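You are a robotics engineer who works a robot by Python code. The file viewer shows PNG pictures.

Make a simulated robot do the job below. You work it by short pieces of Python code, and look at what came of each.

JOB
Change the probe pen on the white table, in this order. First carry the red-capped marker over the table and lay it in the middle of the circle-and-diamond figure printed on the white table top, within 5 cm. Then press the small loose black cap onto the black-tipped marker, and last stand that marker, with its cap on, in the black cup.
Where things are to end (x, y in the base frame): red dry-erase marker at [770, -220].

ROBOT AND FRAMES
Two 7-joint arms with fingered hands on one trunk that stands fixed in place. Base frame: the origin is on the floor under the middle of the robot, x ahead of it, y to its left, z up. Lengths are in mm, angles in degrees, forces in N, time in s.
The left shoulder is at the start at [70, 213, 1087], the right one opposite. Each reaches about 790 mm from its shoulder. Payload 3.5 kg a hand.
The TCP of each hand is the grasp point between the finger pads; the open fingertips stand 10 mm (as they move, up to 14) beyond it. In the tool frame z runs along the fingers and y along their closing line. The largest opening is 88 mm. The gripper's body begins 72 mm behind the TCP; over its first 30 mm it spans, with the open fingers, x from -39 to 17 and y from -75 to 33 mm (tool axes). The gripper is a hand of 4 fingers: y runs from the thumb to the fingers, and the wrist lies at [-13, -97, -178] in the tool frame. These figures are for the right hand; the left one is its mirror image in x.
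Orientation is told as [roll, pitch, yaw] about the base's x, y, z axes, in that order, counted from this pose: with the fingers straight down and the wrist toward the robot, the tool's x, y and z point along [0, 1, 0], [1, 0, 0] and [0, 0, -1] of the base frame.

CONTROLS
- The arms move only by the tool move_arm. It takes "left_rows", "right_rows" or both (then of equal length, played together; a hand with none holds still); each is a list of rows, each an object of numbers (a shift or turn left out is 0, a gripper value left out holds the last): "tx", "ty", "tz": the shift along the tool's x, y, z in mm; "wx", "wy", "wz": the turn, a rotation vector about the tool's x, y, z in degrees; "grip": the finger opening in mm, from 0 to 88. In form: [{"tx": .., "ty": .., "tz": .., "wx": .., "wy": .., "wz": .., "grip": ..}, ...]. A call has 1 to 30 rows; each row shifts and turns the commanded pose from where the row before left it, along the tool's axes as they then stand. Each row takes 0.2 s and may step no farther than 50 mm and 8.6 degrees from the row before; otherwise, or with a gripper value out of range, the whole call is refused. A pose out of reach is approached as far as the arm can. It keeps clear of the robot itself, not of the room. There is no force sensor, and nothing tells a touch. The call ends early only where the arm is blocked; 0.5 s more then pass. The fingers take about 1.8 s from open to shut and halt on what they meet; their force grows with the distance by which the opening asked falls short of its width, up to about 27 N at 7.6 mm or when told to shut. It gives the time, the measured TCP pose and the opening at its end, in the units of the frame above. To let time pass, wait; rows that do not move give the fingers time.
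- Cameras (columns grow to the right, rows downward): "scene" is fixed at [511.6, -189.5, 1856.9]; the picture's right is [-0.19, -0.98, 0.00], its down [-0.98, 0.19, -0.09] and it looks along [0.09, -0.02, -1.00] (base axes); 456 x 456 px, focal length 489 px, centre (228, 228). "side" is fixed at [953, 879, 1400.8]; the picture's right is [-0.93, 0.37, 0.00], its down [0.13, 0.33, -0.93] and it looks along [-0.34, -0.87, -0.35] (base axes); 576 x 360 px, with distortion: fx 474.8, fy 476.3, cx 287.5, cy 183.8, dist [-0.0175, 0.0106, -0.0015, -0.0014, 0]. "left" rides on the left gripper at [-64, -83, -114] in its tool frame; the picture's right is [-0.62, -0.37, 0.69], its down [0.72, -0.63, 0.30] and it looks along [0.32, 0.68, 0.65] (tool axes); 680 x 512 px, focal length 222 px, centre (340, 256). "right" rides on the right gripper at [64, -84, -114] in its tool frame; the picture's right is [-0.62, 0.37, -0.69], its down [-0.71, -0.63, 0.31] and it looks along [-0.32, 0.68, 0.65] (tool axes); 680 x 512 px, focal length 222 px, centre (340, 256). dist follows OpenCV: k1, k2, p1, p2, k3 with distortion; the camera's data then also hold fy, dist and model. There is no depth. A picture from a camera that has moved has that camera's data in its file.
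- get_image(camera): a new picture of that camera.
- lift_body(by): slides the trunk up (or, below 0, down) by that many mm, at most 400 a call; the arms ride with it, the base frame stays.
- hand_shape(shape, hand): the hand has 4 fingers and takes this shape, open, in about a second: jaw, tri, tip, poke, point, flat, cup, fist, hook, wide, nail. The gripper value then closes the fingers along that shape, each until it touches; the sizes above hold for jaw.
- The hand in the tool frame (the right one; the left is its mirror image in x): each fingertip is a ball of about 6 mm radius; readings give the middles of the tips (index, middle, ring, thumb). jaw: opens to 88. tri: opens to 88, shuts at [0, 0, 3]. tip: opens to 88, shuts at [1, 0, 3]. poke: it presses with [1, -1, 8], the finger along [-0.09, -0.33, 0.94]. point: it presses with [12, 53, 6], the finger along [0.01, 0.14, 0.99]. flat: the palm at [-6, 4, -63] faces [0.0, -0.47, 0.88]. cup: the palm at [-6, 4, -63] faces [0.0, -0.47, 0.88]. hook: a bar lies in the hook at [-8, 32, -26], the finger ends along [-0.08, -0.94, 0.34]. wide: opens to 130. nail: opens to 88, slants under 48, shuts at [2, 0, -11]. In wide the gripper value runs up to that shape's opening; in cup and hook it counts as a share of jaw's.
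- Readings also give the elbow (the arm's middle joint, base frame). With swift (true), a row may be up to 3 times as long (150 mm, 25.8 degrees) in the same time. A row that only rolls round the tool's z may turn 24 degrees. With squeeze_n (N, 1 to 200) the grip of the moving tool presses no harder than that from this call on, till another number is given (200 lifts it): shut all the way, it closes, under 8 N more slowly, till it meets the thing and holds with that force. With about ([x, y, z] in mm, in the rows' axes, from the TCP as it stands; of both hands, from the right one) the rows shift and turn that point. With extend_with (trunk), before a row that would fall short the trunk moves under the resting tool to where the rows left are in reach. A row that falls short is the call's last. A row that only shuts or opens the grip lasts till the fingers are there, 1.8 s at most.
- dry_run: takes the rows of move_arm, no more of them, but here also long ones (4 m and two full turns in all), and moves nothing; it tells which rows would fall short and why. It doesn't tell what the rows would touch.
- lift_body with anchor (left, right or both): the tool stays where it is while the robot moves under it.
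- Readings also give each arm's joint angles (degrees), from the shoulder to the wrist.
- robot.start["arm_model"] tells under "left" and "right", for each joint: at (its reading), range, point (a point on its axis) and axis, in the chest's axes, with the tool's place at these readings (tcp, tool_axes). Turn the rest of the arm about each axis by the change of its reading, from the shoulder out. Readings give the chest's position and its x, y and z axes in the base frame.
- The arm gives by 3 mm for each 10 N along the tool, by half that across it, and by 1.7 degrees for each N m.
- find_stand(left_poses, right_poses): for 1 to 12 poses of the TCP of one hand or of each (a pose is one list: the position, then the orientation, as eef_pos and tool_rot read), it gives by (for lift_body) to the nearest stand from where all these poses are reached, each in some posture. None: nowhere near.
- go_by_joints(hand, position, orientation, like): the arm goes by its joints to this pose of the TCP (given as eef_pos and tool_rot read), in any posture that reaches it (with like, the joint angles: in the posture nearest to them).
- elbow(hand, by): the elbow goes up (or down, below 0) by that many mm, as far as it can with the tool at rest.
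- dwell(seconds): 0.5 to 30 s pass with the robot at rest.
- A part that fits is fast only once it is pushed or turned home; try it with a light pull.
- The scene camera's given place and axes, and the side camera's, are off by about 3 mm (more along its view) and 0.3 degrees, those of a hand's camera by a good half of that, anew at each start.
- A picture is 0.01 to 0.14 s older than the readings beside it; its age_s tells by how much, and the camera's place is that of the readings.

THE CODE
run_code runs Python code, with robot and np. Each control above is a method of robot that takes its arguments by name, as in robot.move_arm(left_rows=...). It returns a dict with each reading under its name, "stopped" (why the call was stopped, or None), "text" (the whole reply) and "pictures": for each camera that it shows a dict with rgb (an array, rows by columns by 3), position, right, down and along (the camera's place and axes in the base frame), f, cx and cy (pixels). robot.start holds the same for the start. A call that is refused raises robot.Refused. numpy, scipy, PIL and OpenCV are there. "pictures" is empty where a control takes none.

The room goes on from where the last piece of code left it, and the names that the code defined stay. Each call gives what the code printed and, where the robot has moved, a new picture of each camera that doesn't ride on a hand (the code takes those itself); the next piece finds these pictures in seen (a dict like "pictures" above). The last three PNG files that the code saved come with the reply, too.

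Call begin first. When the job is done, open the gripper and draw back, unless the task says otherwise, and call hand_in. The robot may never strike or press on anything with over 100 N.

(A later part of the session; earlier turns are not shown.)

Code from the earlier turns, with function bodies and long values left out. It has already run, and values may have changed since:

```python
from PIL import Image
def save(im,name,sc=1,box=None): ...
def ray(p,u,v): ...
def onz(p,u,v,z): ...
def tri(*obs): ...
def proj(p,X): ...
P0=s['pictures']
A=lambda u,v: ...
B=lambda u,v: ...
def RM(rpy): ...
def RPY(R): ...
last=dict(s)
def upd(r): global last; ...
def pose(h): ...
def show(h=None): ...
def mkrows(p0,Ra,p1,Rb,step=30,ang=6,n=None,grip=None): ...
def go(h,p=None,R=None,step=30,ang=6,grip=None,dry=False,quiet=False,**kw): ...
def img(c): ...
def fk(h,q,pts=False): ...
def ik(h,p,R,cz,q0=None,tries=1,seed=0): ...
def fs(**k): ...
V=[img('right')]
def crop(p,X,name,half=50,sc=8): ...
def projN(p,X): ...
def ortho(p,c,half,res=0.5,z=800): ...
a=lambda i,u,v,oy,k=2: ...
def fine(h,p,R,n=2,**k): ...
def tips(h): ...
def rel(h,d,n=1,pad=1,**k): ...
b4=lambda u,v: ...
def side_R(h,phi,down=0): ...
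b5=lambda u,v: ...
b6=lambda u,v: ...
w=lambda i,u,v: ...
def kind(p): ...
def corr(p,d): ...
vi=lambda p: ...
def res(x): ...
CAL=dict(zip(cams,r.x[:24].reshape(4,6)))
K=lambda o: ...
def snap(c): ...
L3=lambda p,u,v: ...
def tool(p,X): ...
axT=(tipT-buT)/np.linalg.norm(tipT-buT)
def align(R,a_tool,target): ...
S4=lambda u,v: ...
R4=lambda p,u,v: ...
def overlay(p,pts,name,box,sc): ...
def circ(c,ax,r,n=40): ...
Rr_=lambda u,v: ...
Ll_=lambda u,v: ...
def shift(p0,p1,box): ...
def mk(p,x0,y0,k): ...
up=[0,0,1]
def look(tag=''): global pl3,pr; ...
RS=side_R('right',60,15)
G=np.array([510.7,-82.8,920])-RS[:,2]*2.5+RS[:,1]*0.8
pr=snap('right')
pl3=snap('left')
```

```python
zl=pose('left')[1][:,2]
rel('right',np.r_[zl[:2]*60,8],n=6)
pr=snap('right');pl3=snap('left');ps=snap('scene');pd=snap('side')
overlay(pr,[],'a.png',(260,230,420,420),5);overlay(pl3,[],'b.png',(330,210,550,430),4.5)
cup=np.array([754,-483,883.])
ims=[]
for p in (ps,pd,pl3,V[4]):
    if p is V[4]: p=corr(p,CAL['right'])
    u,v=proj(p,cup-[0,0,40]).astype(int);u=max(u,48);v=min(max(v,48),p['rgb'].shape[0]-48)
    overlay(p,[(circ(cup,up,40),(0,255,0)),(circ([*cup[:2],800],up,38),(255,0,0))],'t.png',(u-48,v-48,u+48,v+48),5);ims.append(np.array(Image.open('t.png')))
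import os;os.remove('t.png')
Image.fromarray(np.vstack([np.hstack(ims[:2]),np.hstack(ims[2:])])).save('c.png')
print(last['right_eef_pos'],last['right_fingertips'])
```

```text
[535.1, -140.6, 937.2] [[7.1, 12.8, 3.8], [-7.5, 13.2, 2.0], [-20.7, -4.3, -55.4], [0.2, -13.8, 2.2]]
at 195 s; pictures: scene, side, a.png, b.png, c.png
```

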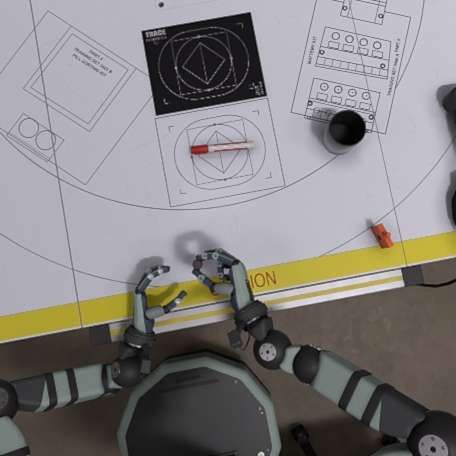

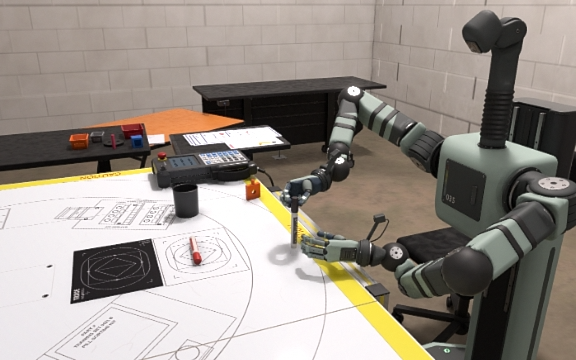

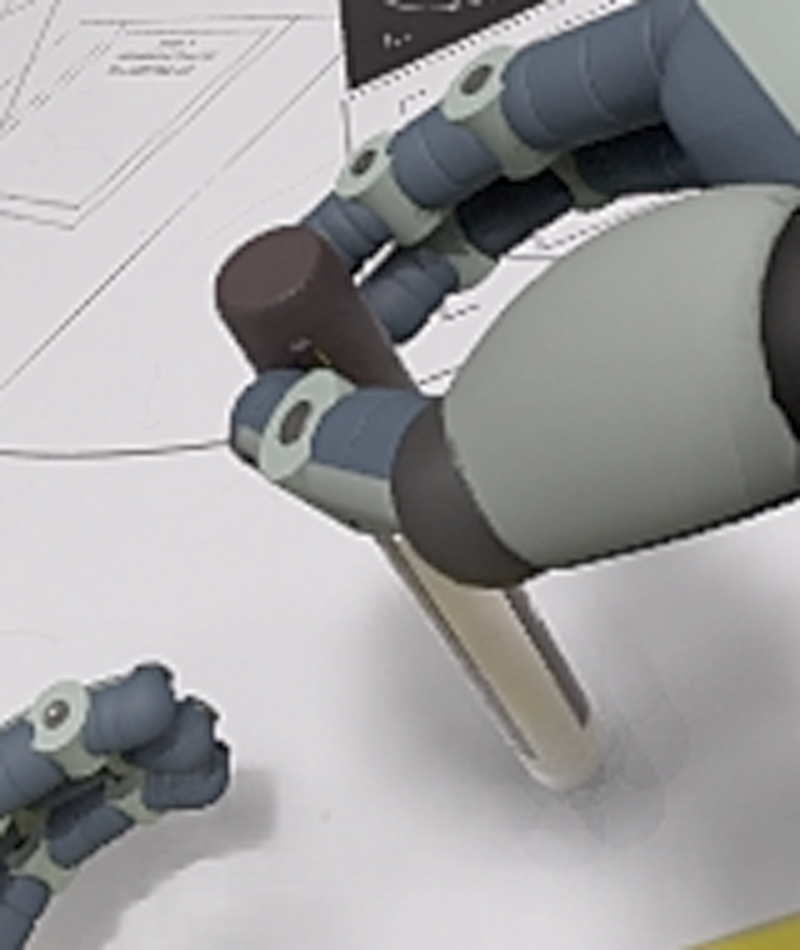

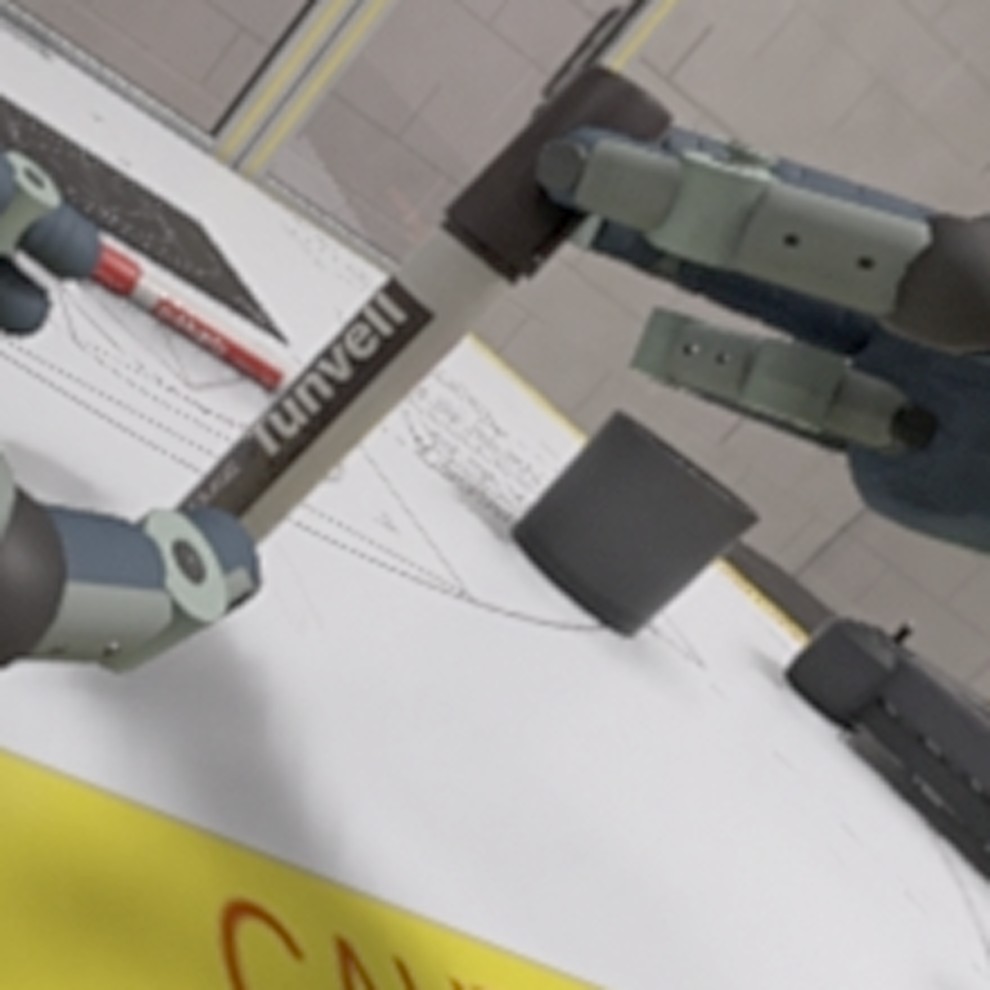

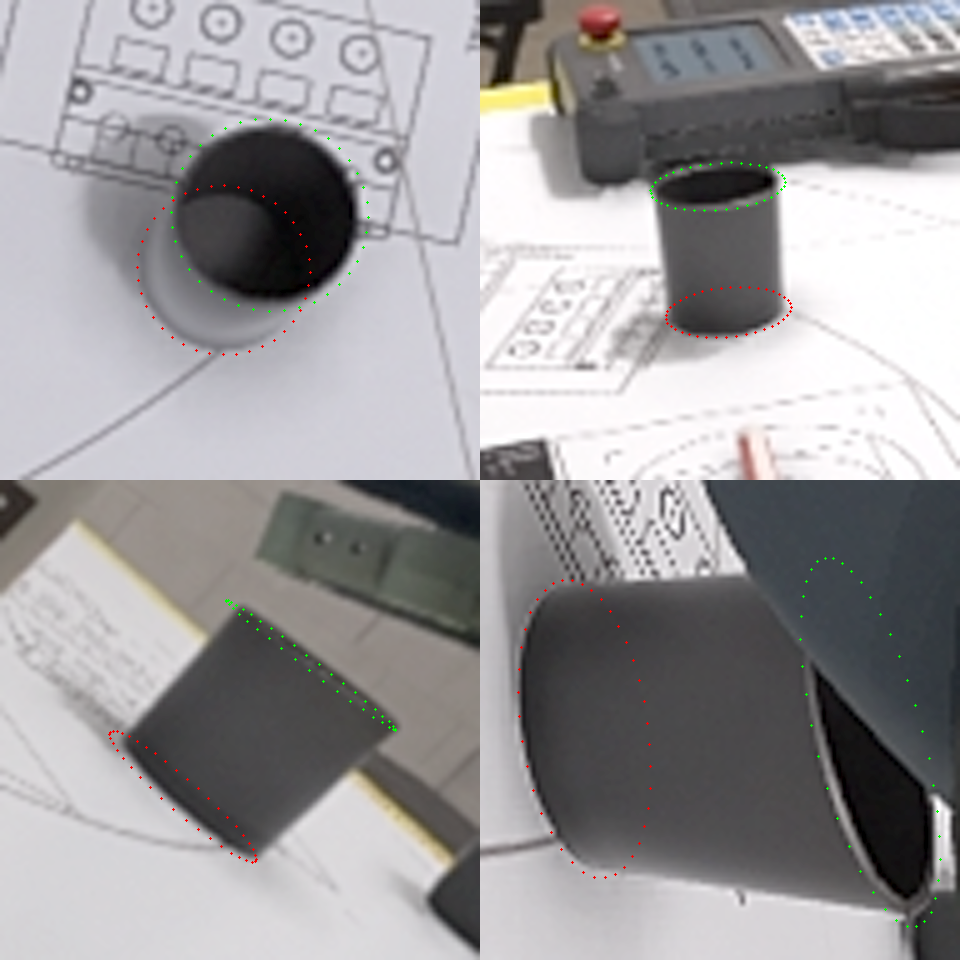

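```python
r5=mk(pr,260,230,5);l45=mk(pl3,330,210,4.5)
Top,e=tri(r5(270,272),l45(637,93));print(Top,e)
o1,d1=ray(*l45(637,93));o2,d2=ray(*l45(212,520));nL=np.cross(d1,d2)
o3,d3=ray(*r5(563,758));Bu=o3+d3*((o1-o3)@nL)/(d3@nL);print(Bu,np.linalg.norm(Top-Bu))
axR=pr['R'].T@(Top-Bu)/np.linalg.norm(Top-Bu);topR=tool(pr,Top);buR=topR-axR*135.5;print(axR*100,topR,buR,(Top-Bu)/np.linalg.norm(Top-Bu)*100)
rel('left',[0,0,25],n=3,pad=0)
go('left',[470,60,960],align(side_R('left',-55,25),axT,np.array([0,0,1.])) if False else side_R('left',-55,25),step=25)
RC=align(side_R('right',22,15),axR,np.array([0,0,1.]));print(RPY(RC))
PC=np.array([754.5,-483,804])-RC@buR;print(PC)
RS2=align(pose('right')[1],axR,np.array([0,0,1.]))
go('right',[570,-220,1030],RS2,step=15)
go('right',PC+[0,0,110],RC,dry=True)
```

```text
[ 533.8 -137.9  951.7] [0.0, 0.0]
[ 540.6 -129.8  813.3] 138.8042197885435
[ 94.3  -1.5 -33.2] [14.4 -2.7 -2. ] [-113.4   -0.6   43. ] [-4.9 -5.8 99.7]
left [471.3, 56.4, 959.2] [-65.9, -0.2, 34.5] open 44.8 q [33.6, 16.8, 144.8, 144.1, -26.8, 96.5, -100.0] elb [249.5, 281.3, 771.7] t 199.7
  err [ 1.3 -3.6 -0.8] 1.0
[ 70.6   0.9 -68. ]
[ 752.7 -486.4  925.2]
right [569.2, -221.6, 1028.6] [70.9, 0.6, -30.2] open 14.4 q [162.3, 58.6, 20.2, 117.8, 7.8, 10.8, 19.5] elb [148.2, -457.9, 1143.1] t 201.9
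  err [-0.8 -1.6 -1.4] 0.4
every row is in reach
right fingertips at the last pose, as now bent (base frame): [[763.0, -495.0, 1041.0], [758.0, -497.0, 1028.0], [697.0, -504.0, 1034.0], [750.0, -472.0, 1035.0]]
at 202 s; pictures: scene, side
```

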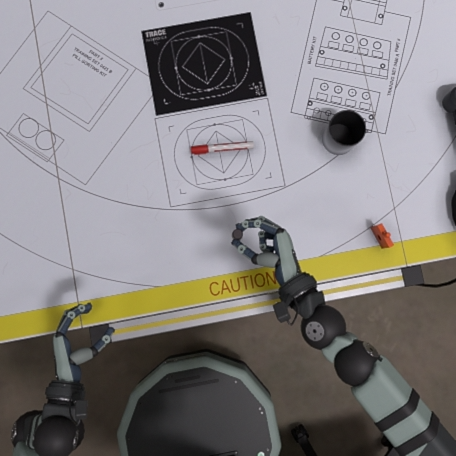

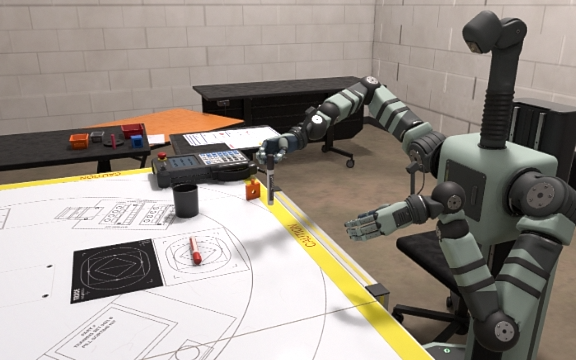

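```python
go('right',PC+[0,0,105],RC,step=18,ang=4)
fine('right',PC+[0,0,100],RC,step=8)
go('right',PC,RC,dry=True)
print(fk('right',last['right_joint angles'],True)[2][3:]+last['chest position'])
pr=snap('right');pd=snap('side');ps=snap('scene')
cup=np.array([754.5,-483,885.])
def mpts(p):
    t=p['tcp']+p['R']@topR;b=p['tcp']+p['R']@buR
    return [(circ(t,t-b,8),(0,255,0)),(circ(b,t-b,7.5),(0,255,0)),(circ(cup,up,38),(255,0,0)),(np.array([[*cup[:2],z] for z in range(804,920,5)]),(255,255,0))]
overlay(pr,mpts(pr),'a.png',(260,230,500,490),4)
overlay(pd,mpts(pr),'b.png',(130,100,290,230),6)
```

```text
right [752.8, -484.6, 1031.5] [70.9, 0.9, -68.0] open 13.6 q [128.1, 40.4, 25.1, 54.2, 10.7, 2.1, 36.4] elb [267.2, -394.6, 1117.8] t 206.0
  err [0.1 1.8 1.3] 0.3
right [750.5, -485.6, 1025.5] [70.8, 1.1, -67.9] open 13.5 q [128.2, 41.1, 24.8, 55.3, 10.4, 2.7, 36.2] elb [268.0, -397.5, 1118.3] t 207.7
every row is in reach
right fingertips at the last pose, as now bent (base frame): [[763.0, -497.0, 931.0], [759.0, -499.0, 917.0], [697.0, -506.0, 924.0], [750.0, -475.0, 924.0]]
[[ 267.4 -397.8 1119.9]
 [ 485.2 -444.1 1100.3]
 [ 552.  -461.3 1078.5]
 [ 602.9 -476.1 1063.7]]
at 209 s; pictures: scene, side, a.png, b.png
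```

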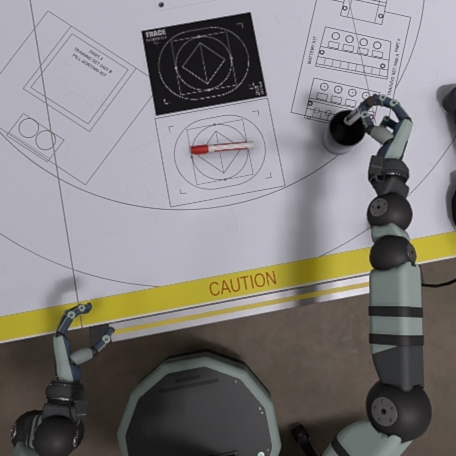

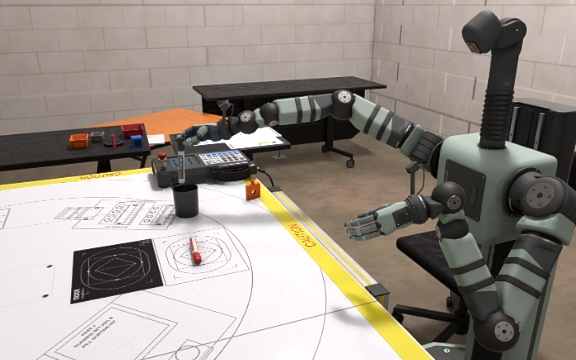

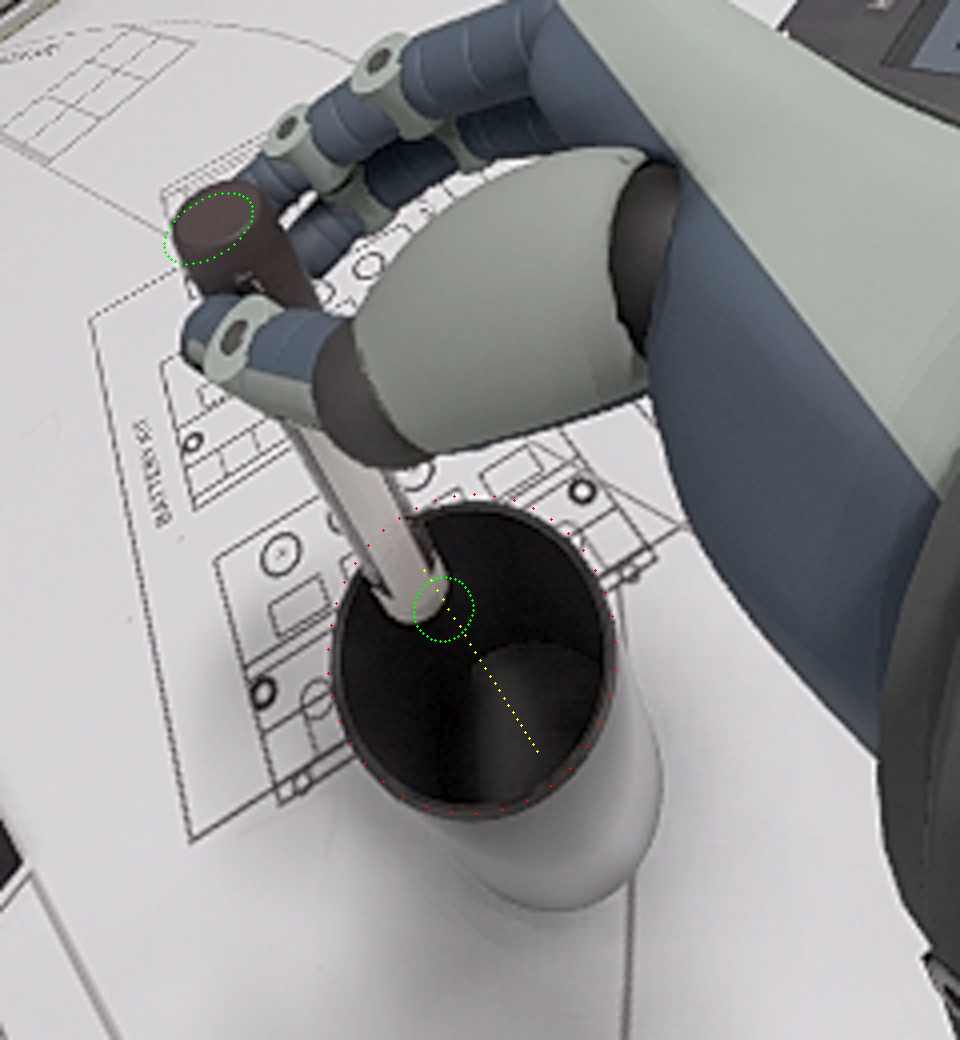

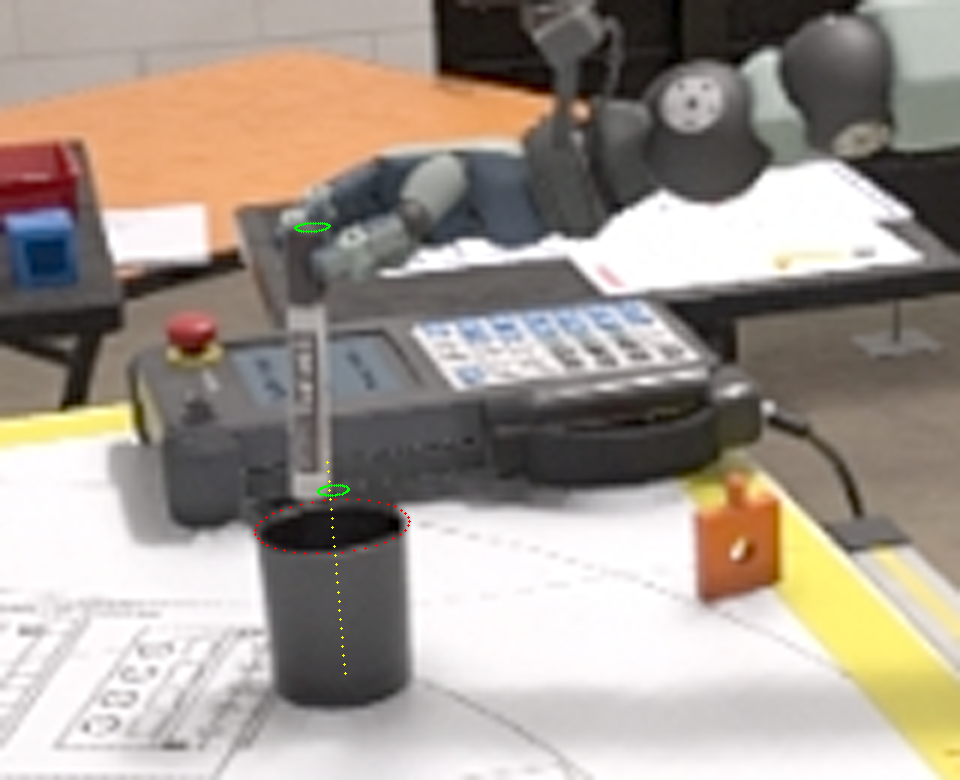

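```python
r4=mk(pr,260,230,4);s6=mk(pd,130,100,6)
Top,e1=tri(r4(214,218),s6(307,228));Bu,e2=tri(r4(417,593),s6(311,492));print(Top,e1,Bu,e2,np.linalg.norm(Top-Bu))
axR=pr['R'].T@(Top-Bu)/np.linalg.norm(Top-Bu);topR=tool(pr,Top);buR=topR-axR*135.5;print(axR*100,topR,buR)
RC=align(side_R('right',22,15),axR,np.array([0,0,1.]));print(RPY(RC))
PC=np.array([754.5,-483,804])-RC@buR;print(PC)
go('right',PC+[0,0,95],RC,ang=2,step=5,quiet=True)
go('right',PC+[0,0,18],RC,step=10)
print(fk('right',last['right_joint angles'],True)[2][3:]+last['chest position'])
pr=snap('right');pd=snap('side')
overlay(pr,mpts(pr),'a.png',(260,230,500,490),4)
overlay(pd,mpts(pr),'b.png',(130,100,290,230),6)
```

```text
[ 754.7 -484.4 1038.9] [0.0, 0.0] [ 762.7 -480.9  904. ] [1.6, 1.6] 135.19157066718313
[ 92.1  -1.8 -38.9] [13.9  0.3 -0.7] [-110.9    2.7   52. ]
[ 67.1   1.  -68.1]
[ 749.9 -484.3  926.4]
right [748.9, -483.4, 944.3] [66.9, 1.1, -68.1] open 12.9 q [121.6, 41.9, 23.7, 58.4, 7.1, 8.1, 36.0] elb [277.0, -401.9, 1092.8] t 211.9
  err [-1.   0.9 -0.1] 0.2
[[ 278.2 -401.4 1094.7]
 [ 490.5 -443.6 1039.1]
 [ 555.  -456.7 1009. ]
 [ 604.8 -471.9  991.4]]
at 213 s; pictures: scene, side, a.png, b.png
```

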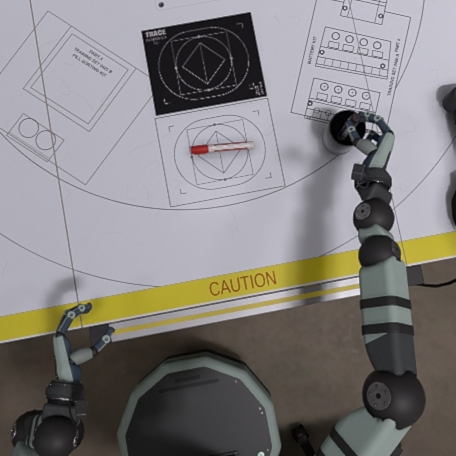

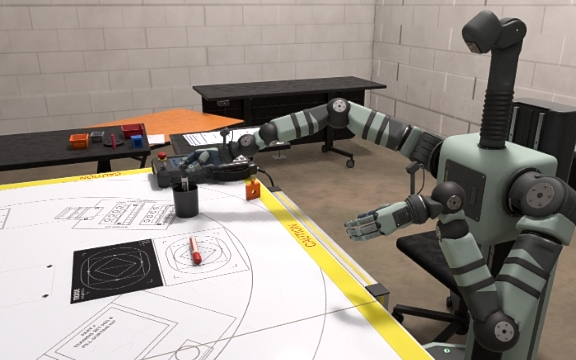

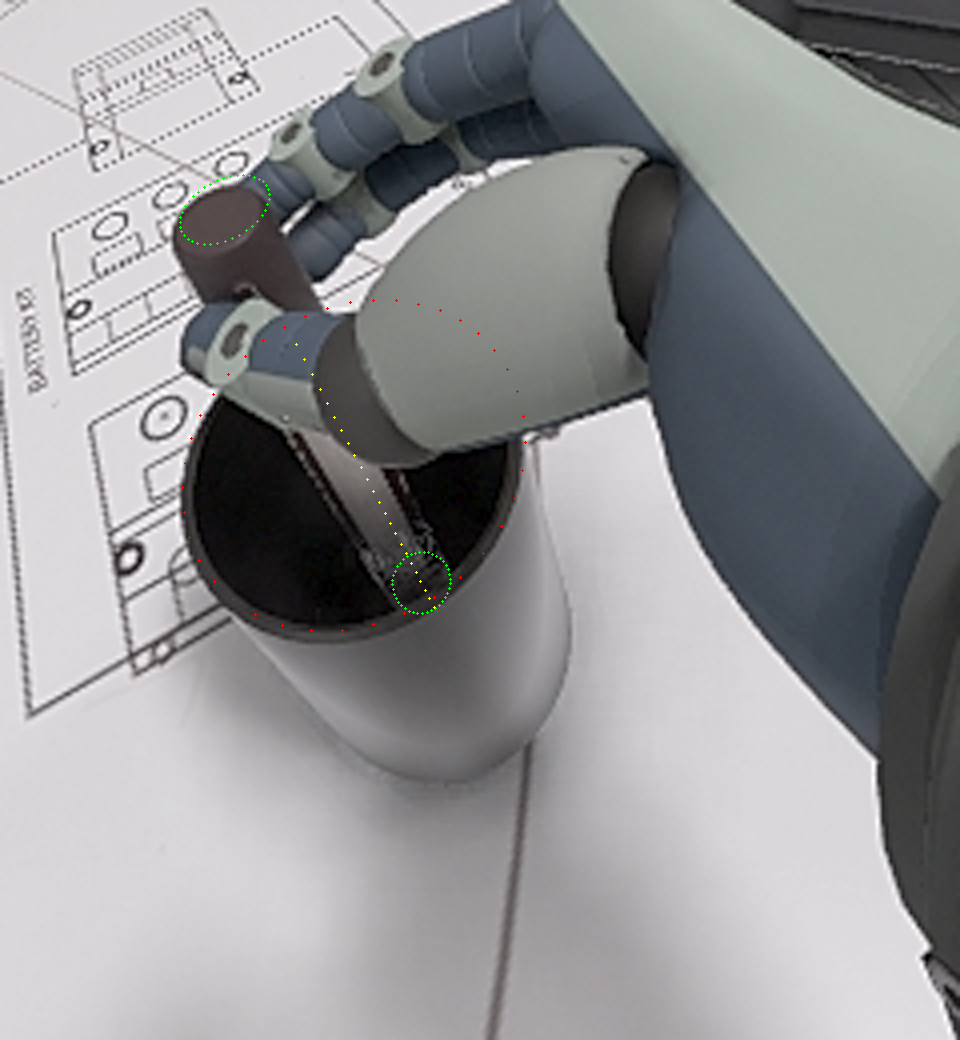

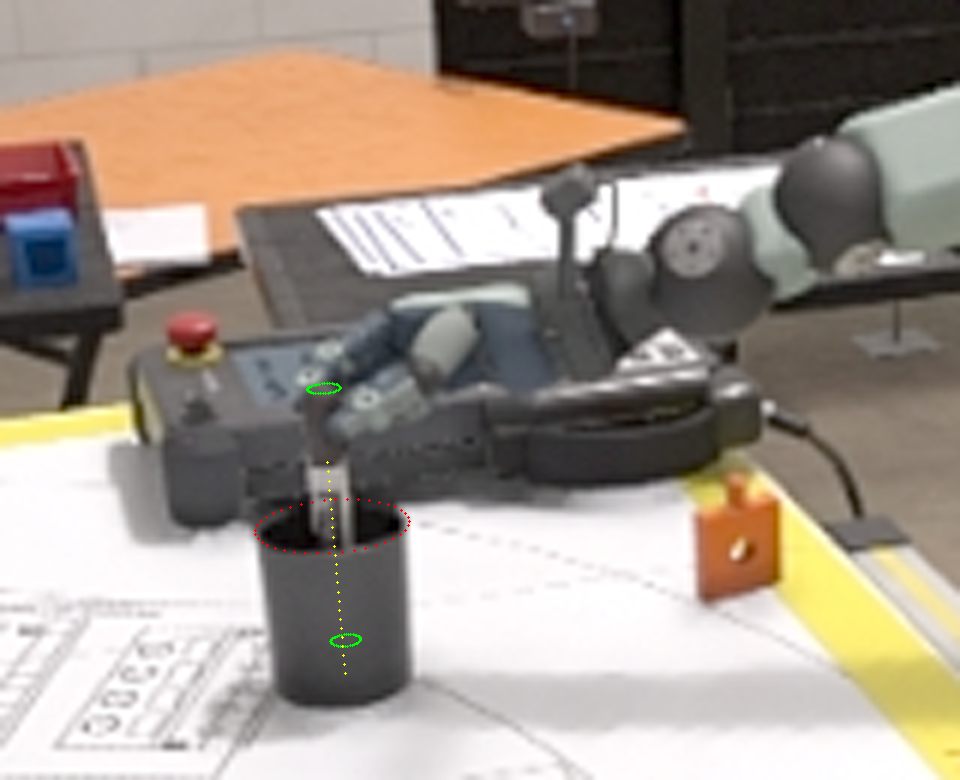

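```python
capbox=(300,272,328,300)
p0=pr
rel('right',[0,0,-10],n=4)
for i in range(6):
    p=snap('right');sh=shift(p0,p,capbox);print(last['right_eef_pos'],last['right_tool_rot'],sh,(p['tcp']+p['R']@buR))
    if i<5: rel('right',[0,0,-2])
pr=p;pd=snap('side')
overlay(pr,mpts(pr),'a.png',(260,230,500,490),4)
overlay(pd,mpts(pr),'b.png',(130,100,290,230),6)
```

```text
[749.4, -482.6, 933.2] [66.8, 1.1, -68.1] (array([ 0. , -0.3]), 0.91) [ 753.3 -481.4  810.7]
[749.5, -482.5, 932.2] [67.0, 1.1, -68.1] (array([ 0. , -0.5]), 0.9) [ 753.8 -481.2  809.8]
[748.2, -483.7, 930.3] [66.7, 1.1, -68.0] (array([ 0.2, -1. ]), 0.89) [ 751.9 -482.6  807.8]
[748.8, -482.4, 927.7] [67.0, 1.2, -68.1] (array([ 0.2, -0.5]), 0.9) [ 753.  -480.9  805.3]
[748.4, -483.4, 926.0] [67.0, 1.2, -68.1] (array([ 0.2, -0.7]), 0.9) [ 752.6 -481.9  803.6]
[749.0, -483.8, 925.1] [67.0, 1.2, -68.1] (array([-0.2, -1.3]), 0.9) [ 753.2 -482.3  802.7]
at 220 s; pictures: scene, side, a.png, b.png
```

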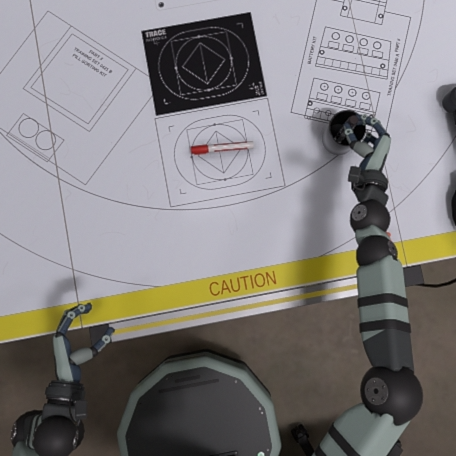

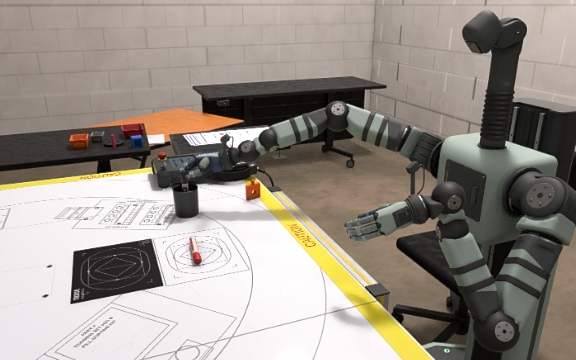

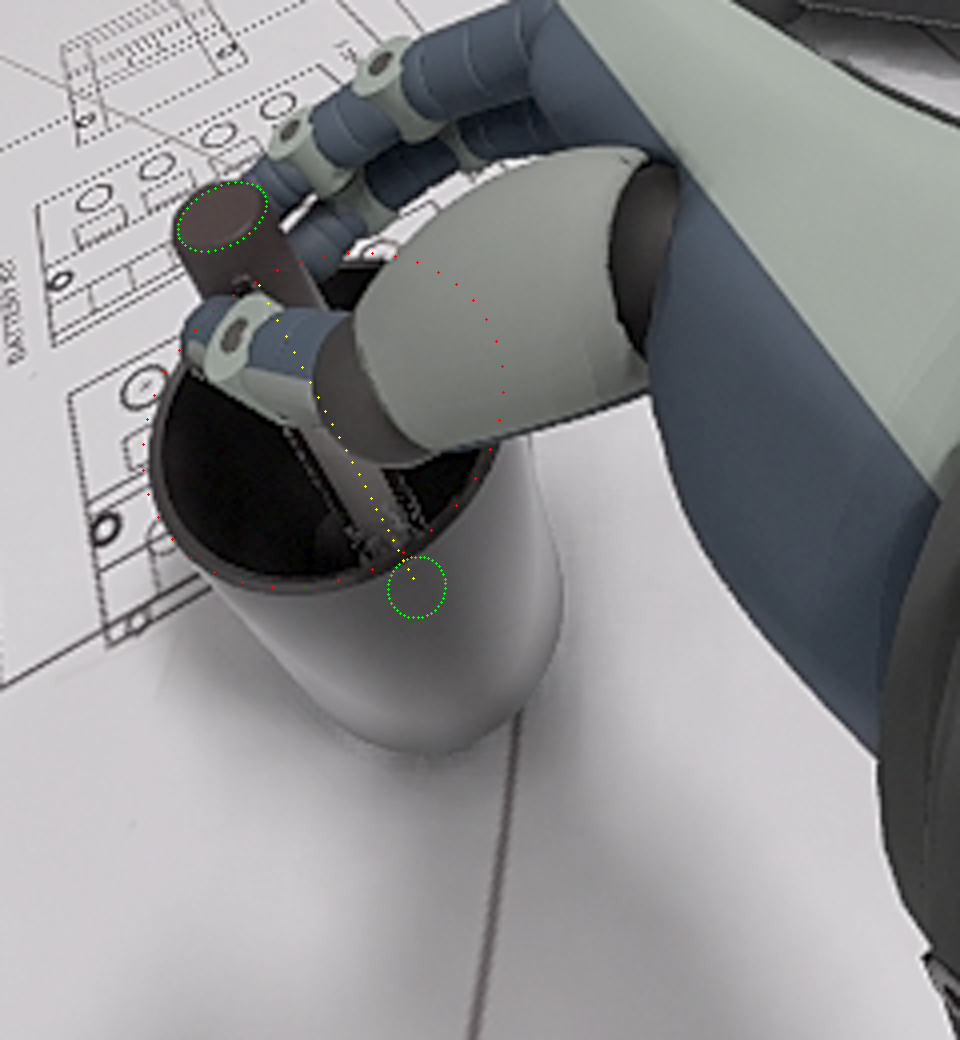

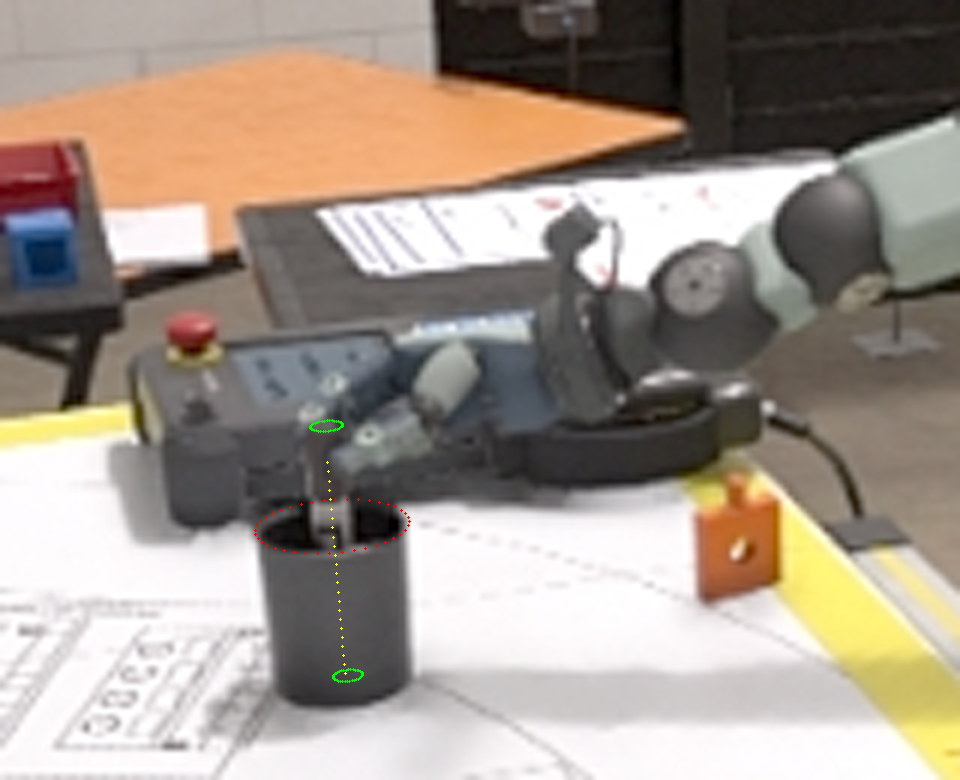

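```python
upd(robot.move_arm(right_rows=[{'grip':0},{},{}],squeeze_n=3))
upd(robot.move_arm(right_rows=[{'grip':20},{},{},{'grip':25},{},{},{}]))
pr=snap('right');overlay(pr,mpts(pr),'a.png',(240,210,480,470),4)
upd(robot.move_arm(right_rows=[{'grip':36},{},{},{'grip':60},{},{}]))
upd(robot.dwell(seconds=1))
pr=snap('right');overlay(pr,mpts(pr),'b.png',(240,210,480,470),4)
show('right')
```

```text
right [749.0, -481.5, 924.3] [67.0, 1.2, -68.1] open 61.0 q [119.1, 42.1, 23.8, 58.4, 5.4, 9.7, 36.2] elb [281.1, -400.4, 1083.0] t 228.0
at 228 s; pictures: scene, side, a.png, b.png
```

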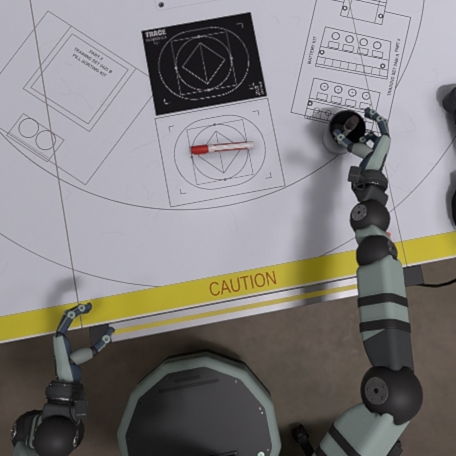

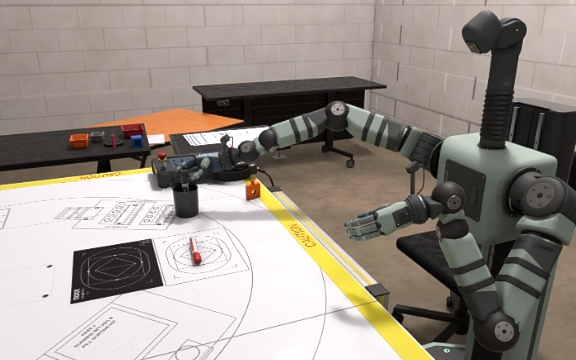

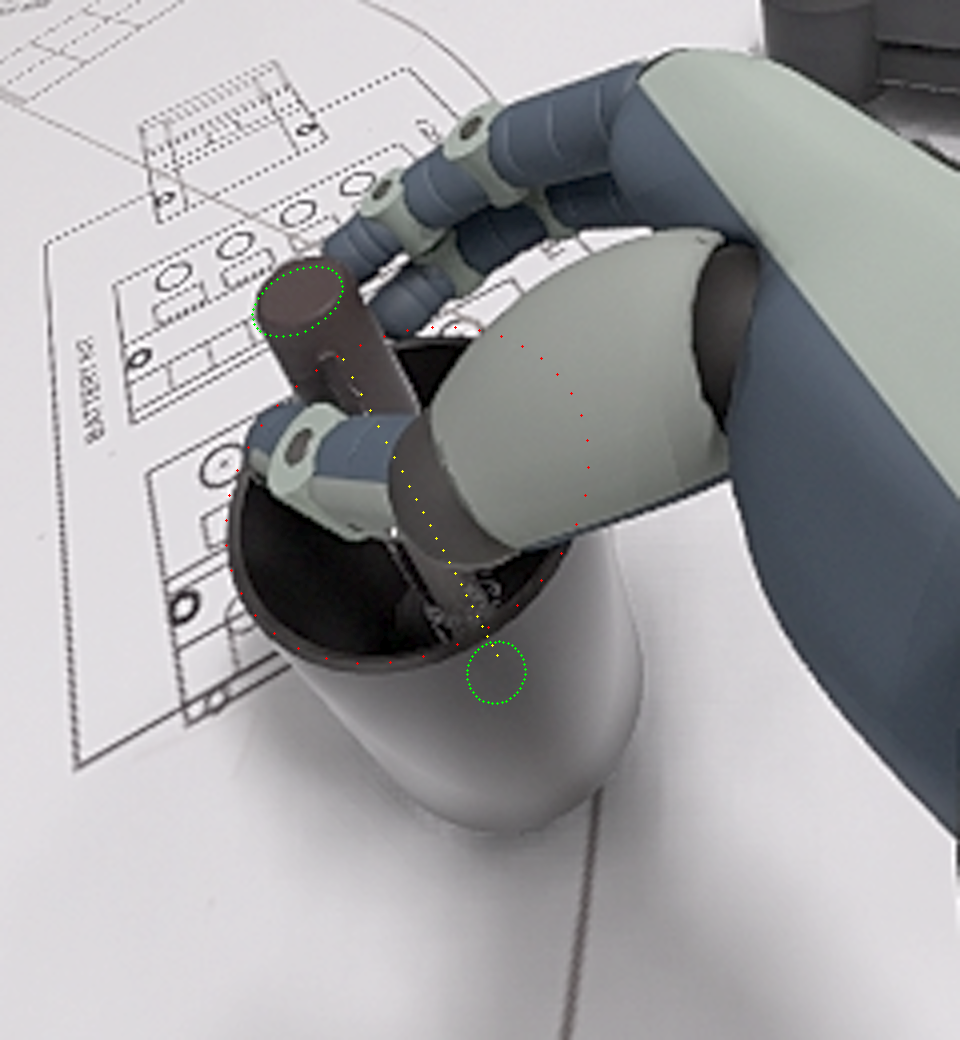

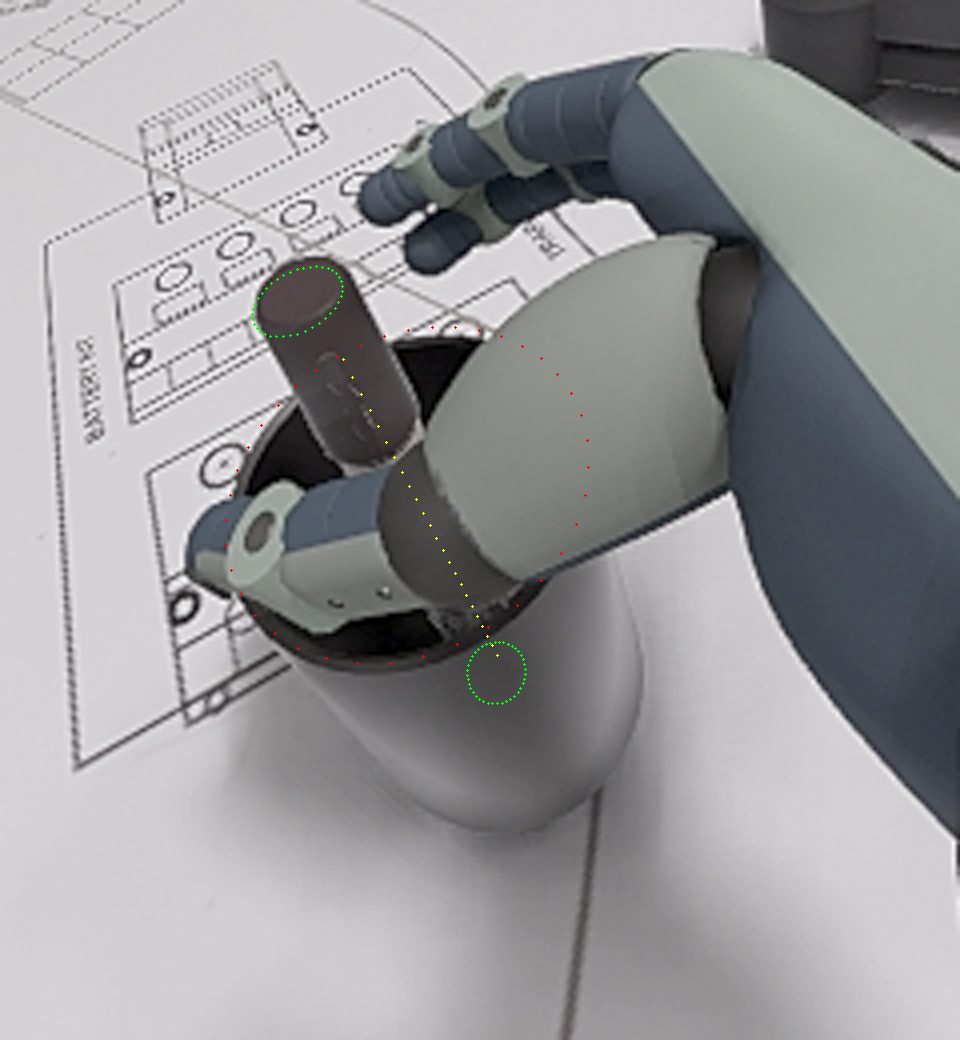

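```python
p_,R_=pose('right')
rel('right',-R_[:,2]*50+[0,0,15],n=6,pad=0)
go('right',[660,-490,1010],step=20,grip=80)
pr=snap('right')
go('right',[540,-420,1050],side_R('right',35,30),step=25)
upd(robot.dwell(seconds=4))
ps=snap('scene');pd=snap('side');pr2=snap('right')
crop(pr,[754,-483,880],'a.png',70,6)
save(ps['rgb'],'b.png',4,(150,90,410,270))
save(pd['rgb'],'c.png',5,(130,150,320,290))
e1=onz(ps,190.5,151,809);e2=onz(ps,254,145,808);print('red ends',e1,e2,'middle',(e1+e2)/2)
d=np.abs(ps['rgb'].astype(int)-P0['scene']['rgb'].astype(int)).mean(2)
print('change at cup base, block',shift(P0['scene'],ps,(368,218,398,252)),shift(P0['side'],pd,(170,200,202,220)))
show()
```

```text
right [659.7, -491.7, 1009.6] [66.8, 1.1, -68.1] open 82.7 q [151.5, 54.1, 14.4, 84.4, 16.7, 12.8, 28.1] elb [181.1, -449.6, 1141.8] t 231.0
  err [-0.3 -1.7 -0.4] 0.1
right [539.6, -419.1, 1049.9] [60.2, 0.0, -55.2] open 82.7 q [171.0, 81.0, 40.7, 108.0, 58.2, 13.3, 7.3] elb [100.0, -500.9, 1055.1] t 233.3
  err [-0.4  0.9 -0.1] 0.3
a.png origin 239 269 scale 6
red ends [ 784.1 -158.6  809. ] [ 771.9 -297.1  808. ] middle [ 778.  -227.8  808.5]
change at cup base, block (array([ 12., -12.]), 0.52) (array([0., 0.]), 1.0)
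left [472.3, 55.6, 958.1] [-65.9, -0.3, 34.5] open 44.8 q [34.0, 16.6, 144.9, 144.0, -26.9, 96.8, -100.2] elb [247.8, 280.9, 771.2] t 238.8
right [539.5, -419.0, 1050.0] [60.2, 0.1, -55.2] open 82.7 q [171.0, 81.0, 40.7, 108.0, 58.1, 13.3, 7.3] elb [100.0, -500.9, 1055.1] t 238.8
at 239 s; pictures: scene, side, a.png, b.png, c.png
```

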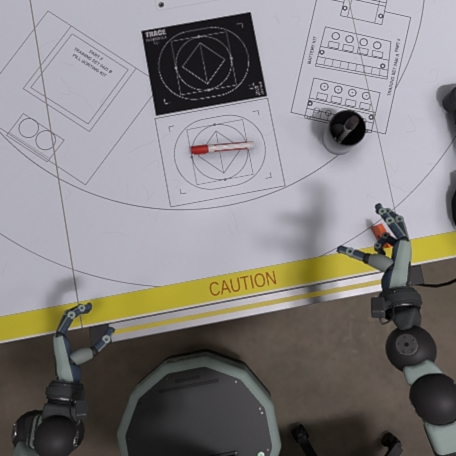

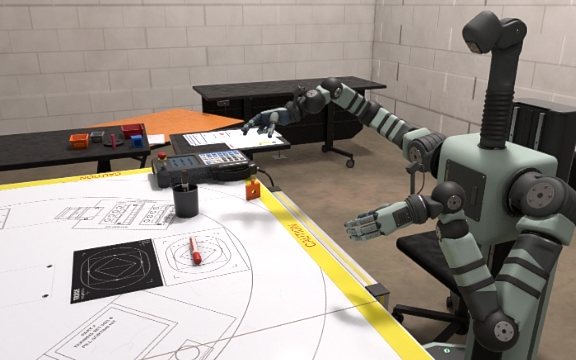

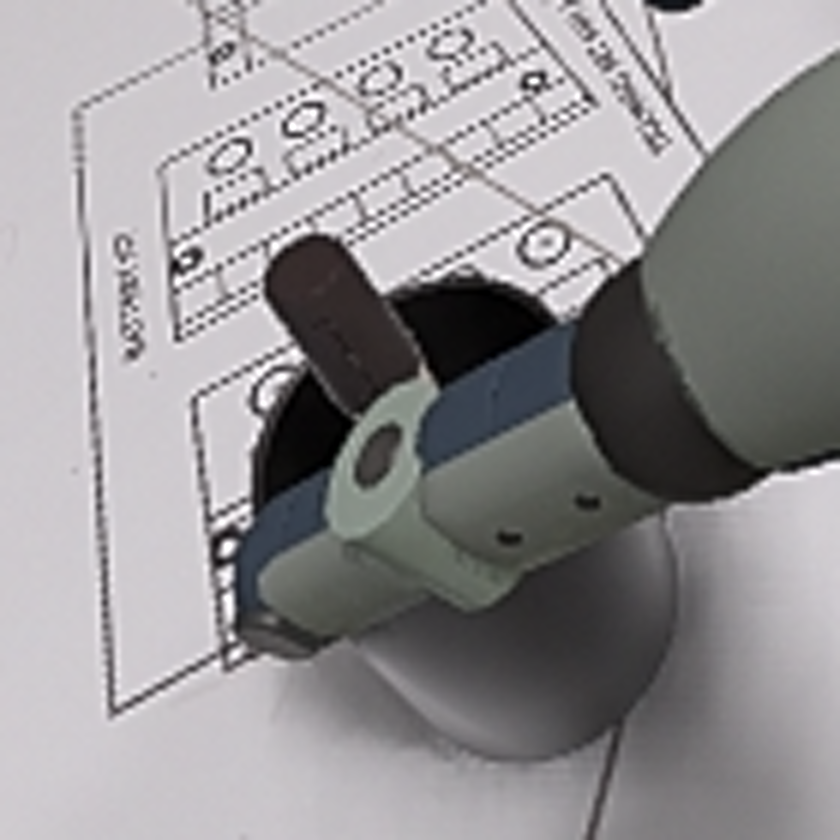

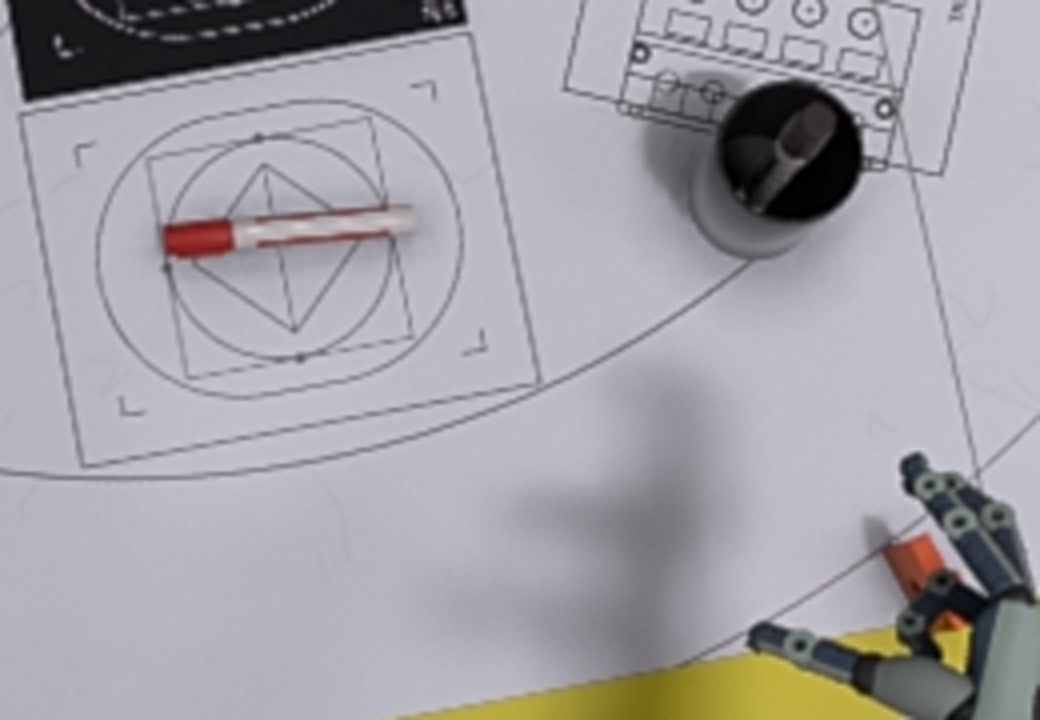

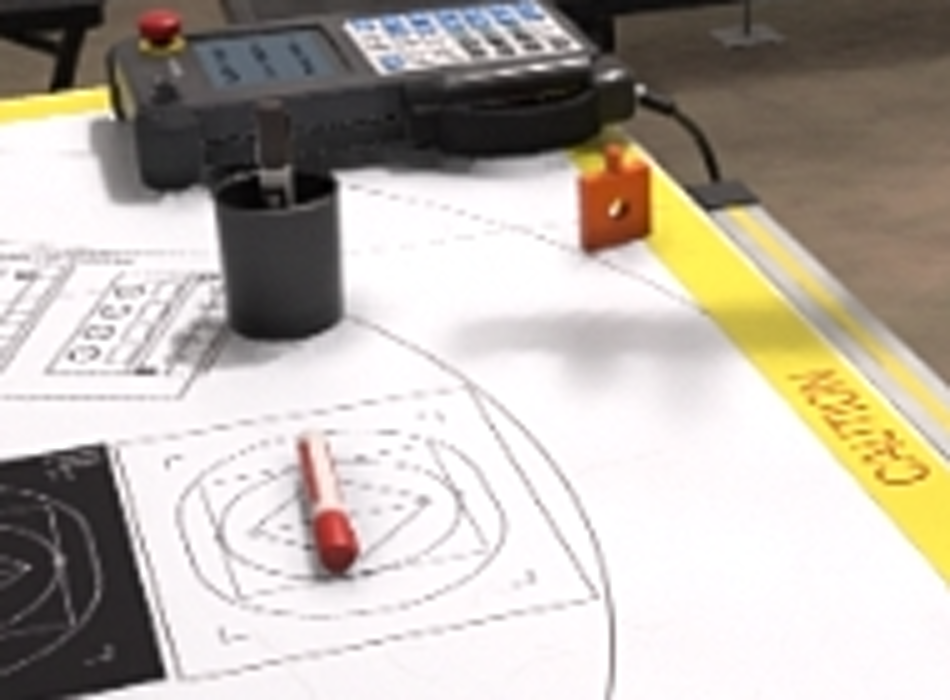

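```python
upd(robot.move_arm(left_rows=[{'grip':88}],right_rows=[{'grip':88}]))
pd=snap('side')
print('block',shift(P0['side'],pd,(243,176,263,202)),'cup',shift(P0['side'],pd,(170,200,202,220)),'pendant',shift(P0['side'],pd,(152,150,240,180)))
print(last['left_opening'],last['right_opening'])
```

```text
block (array([0., 0.]), 1.0) cup (array([0., 0.]), 1.0) pendant (array([0., 0.]), 1.0)
87.9 81.5
at 244 s; pictures: scene, side
```

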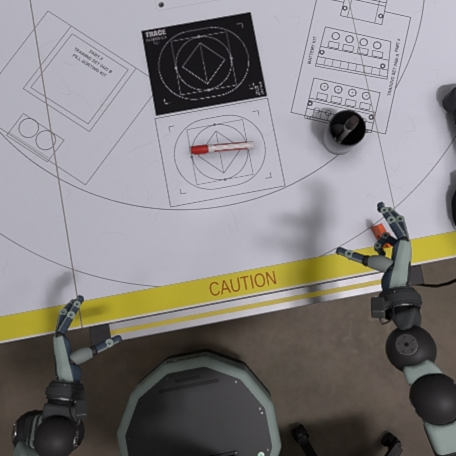

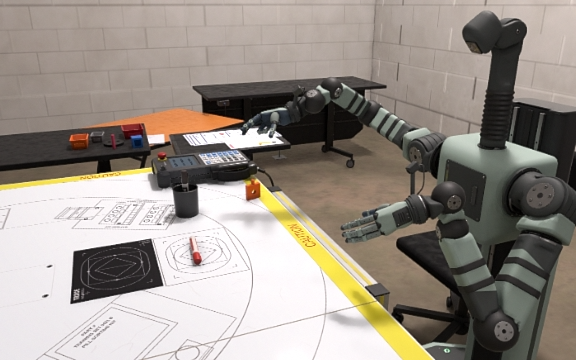

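Request:
hand_in()

```text
Handed in.
```

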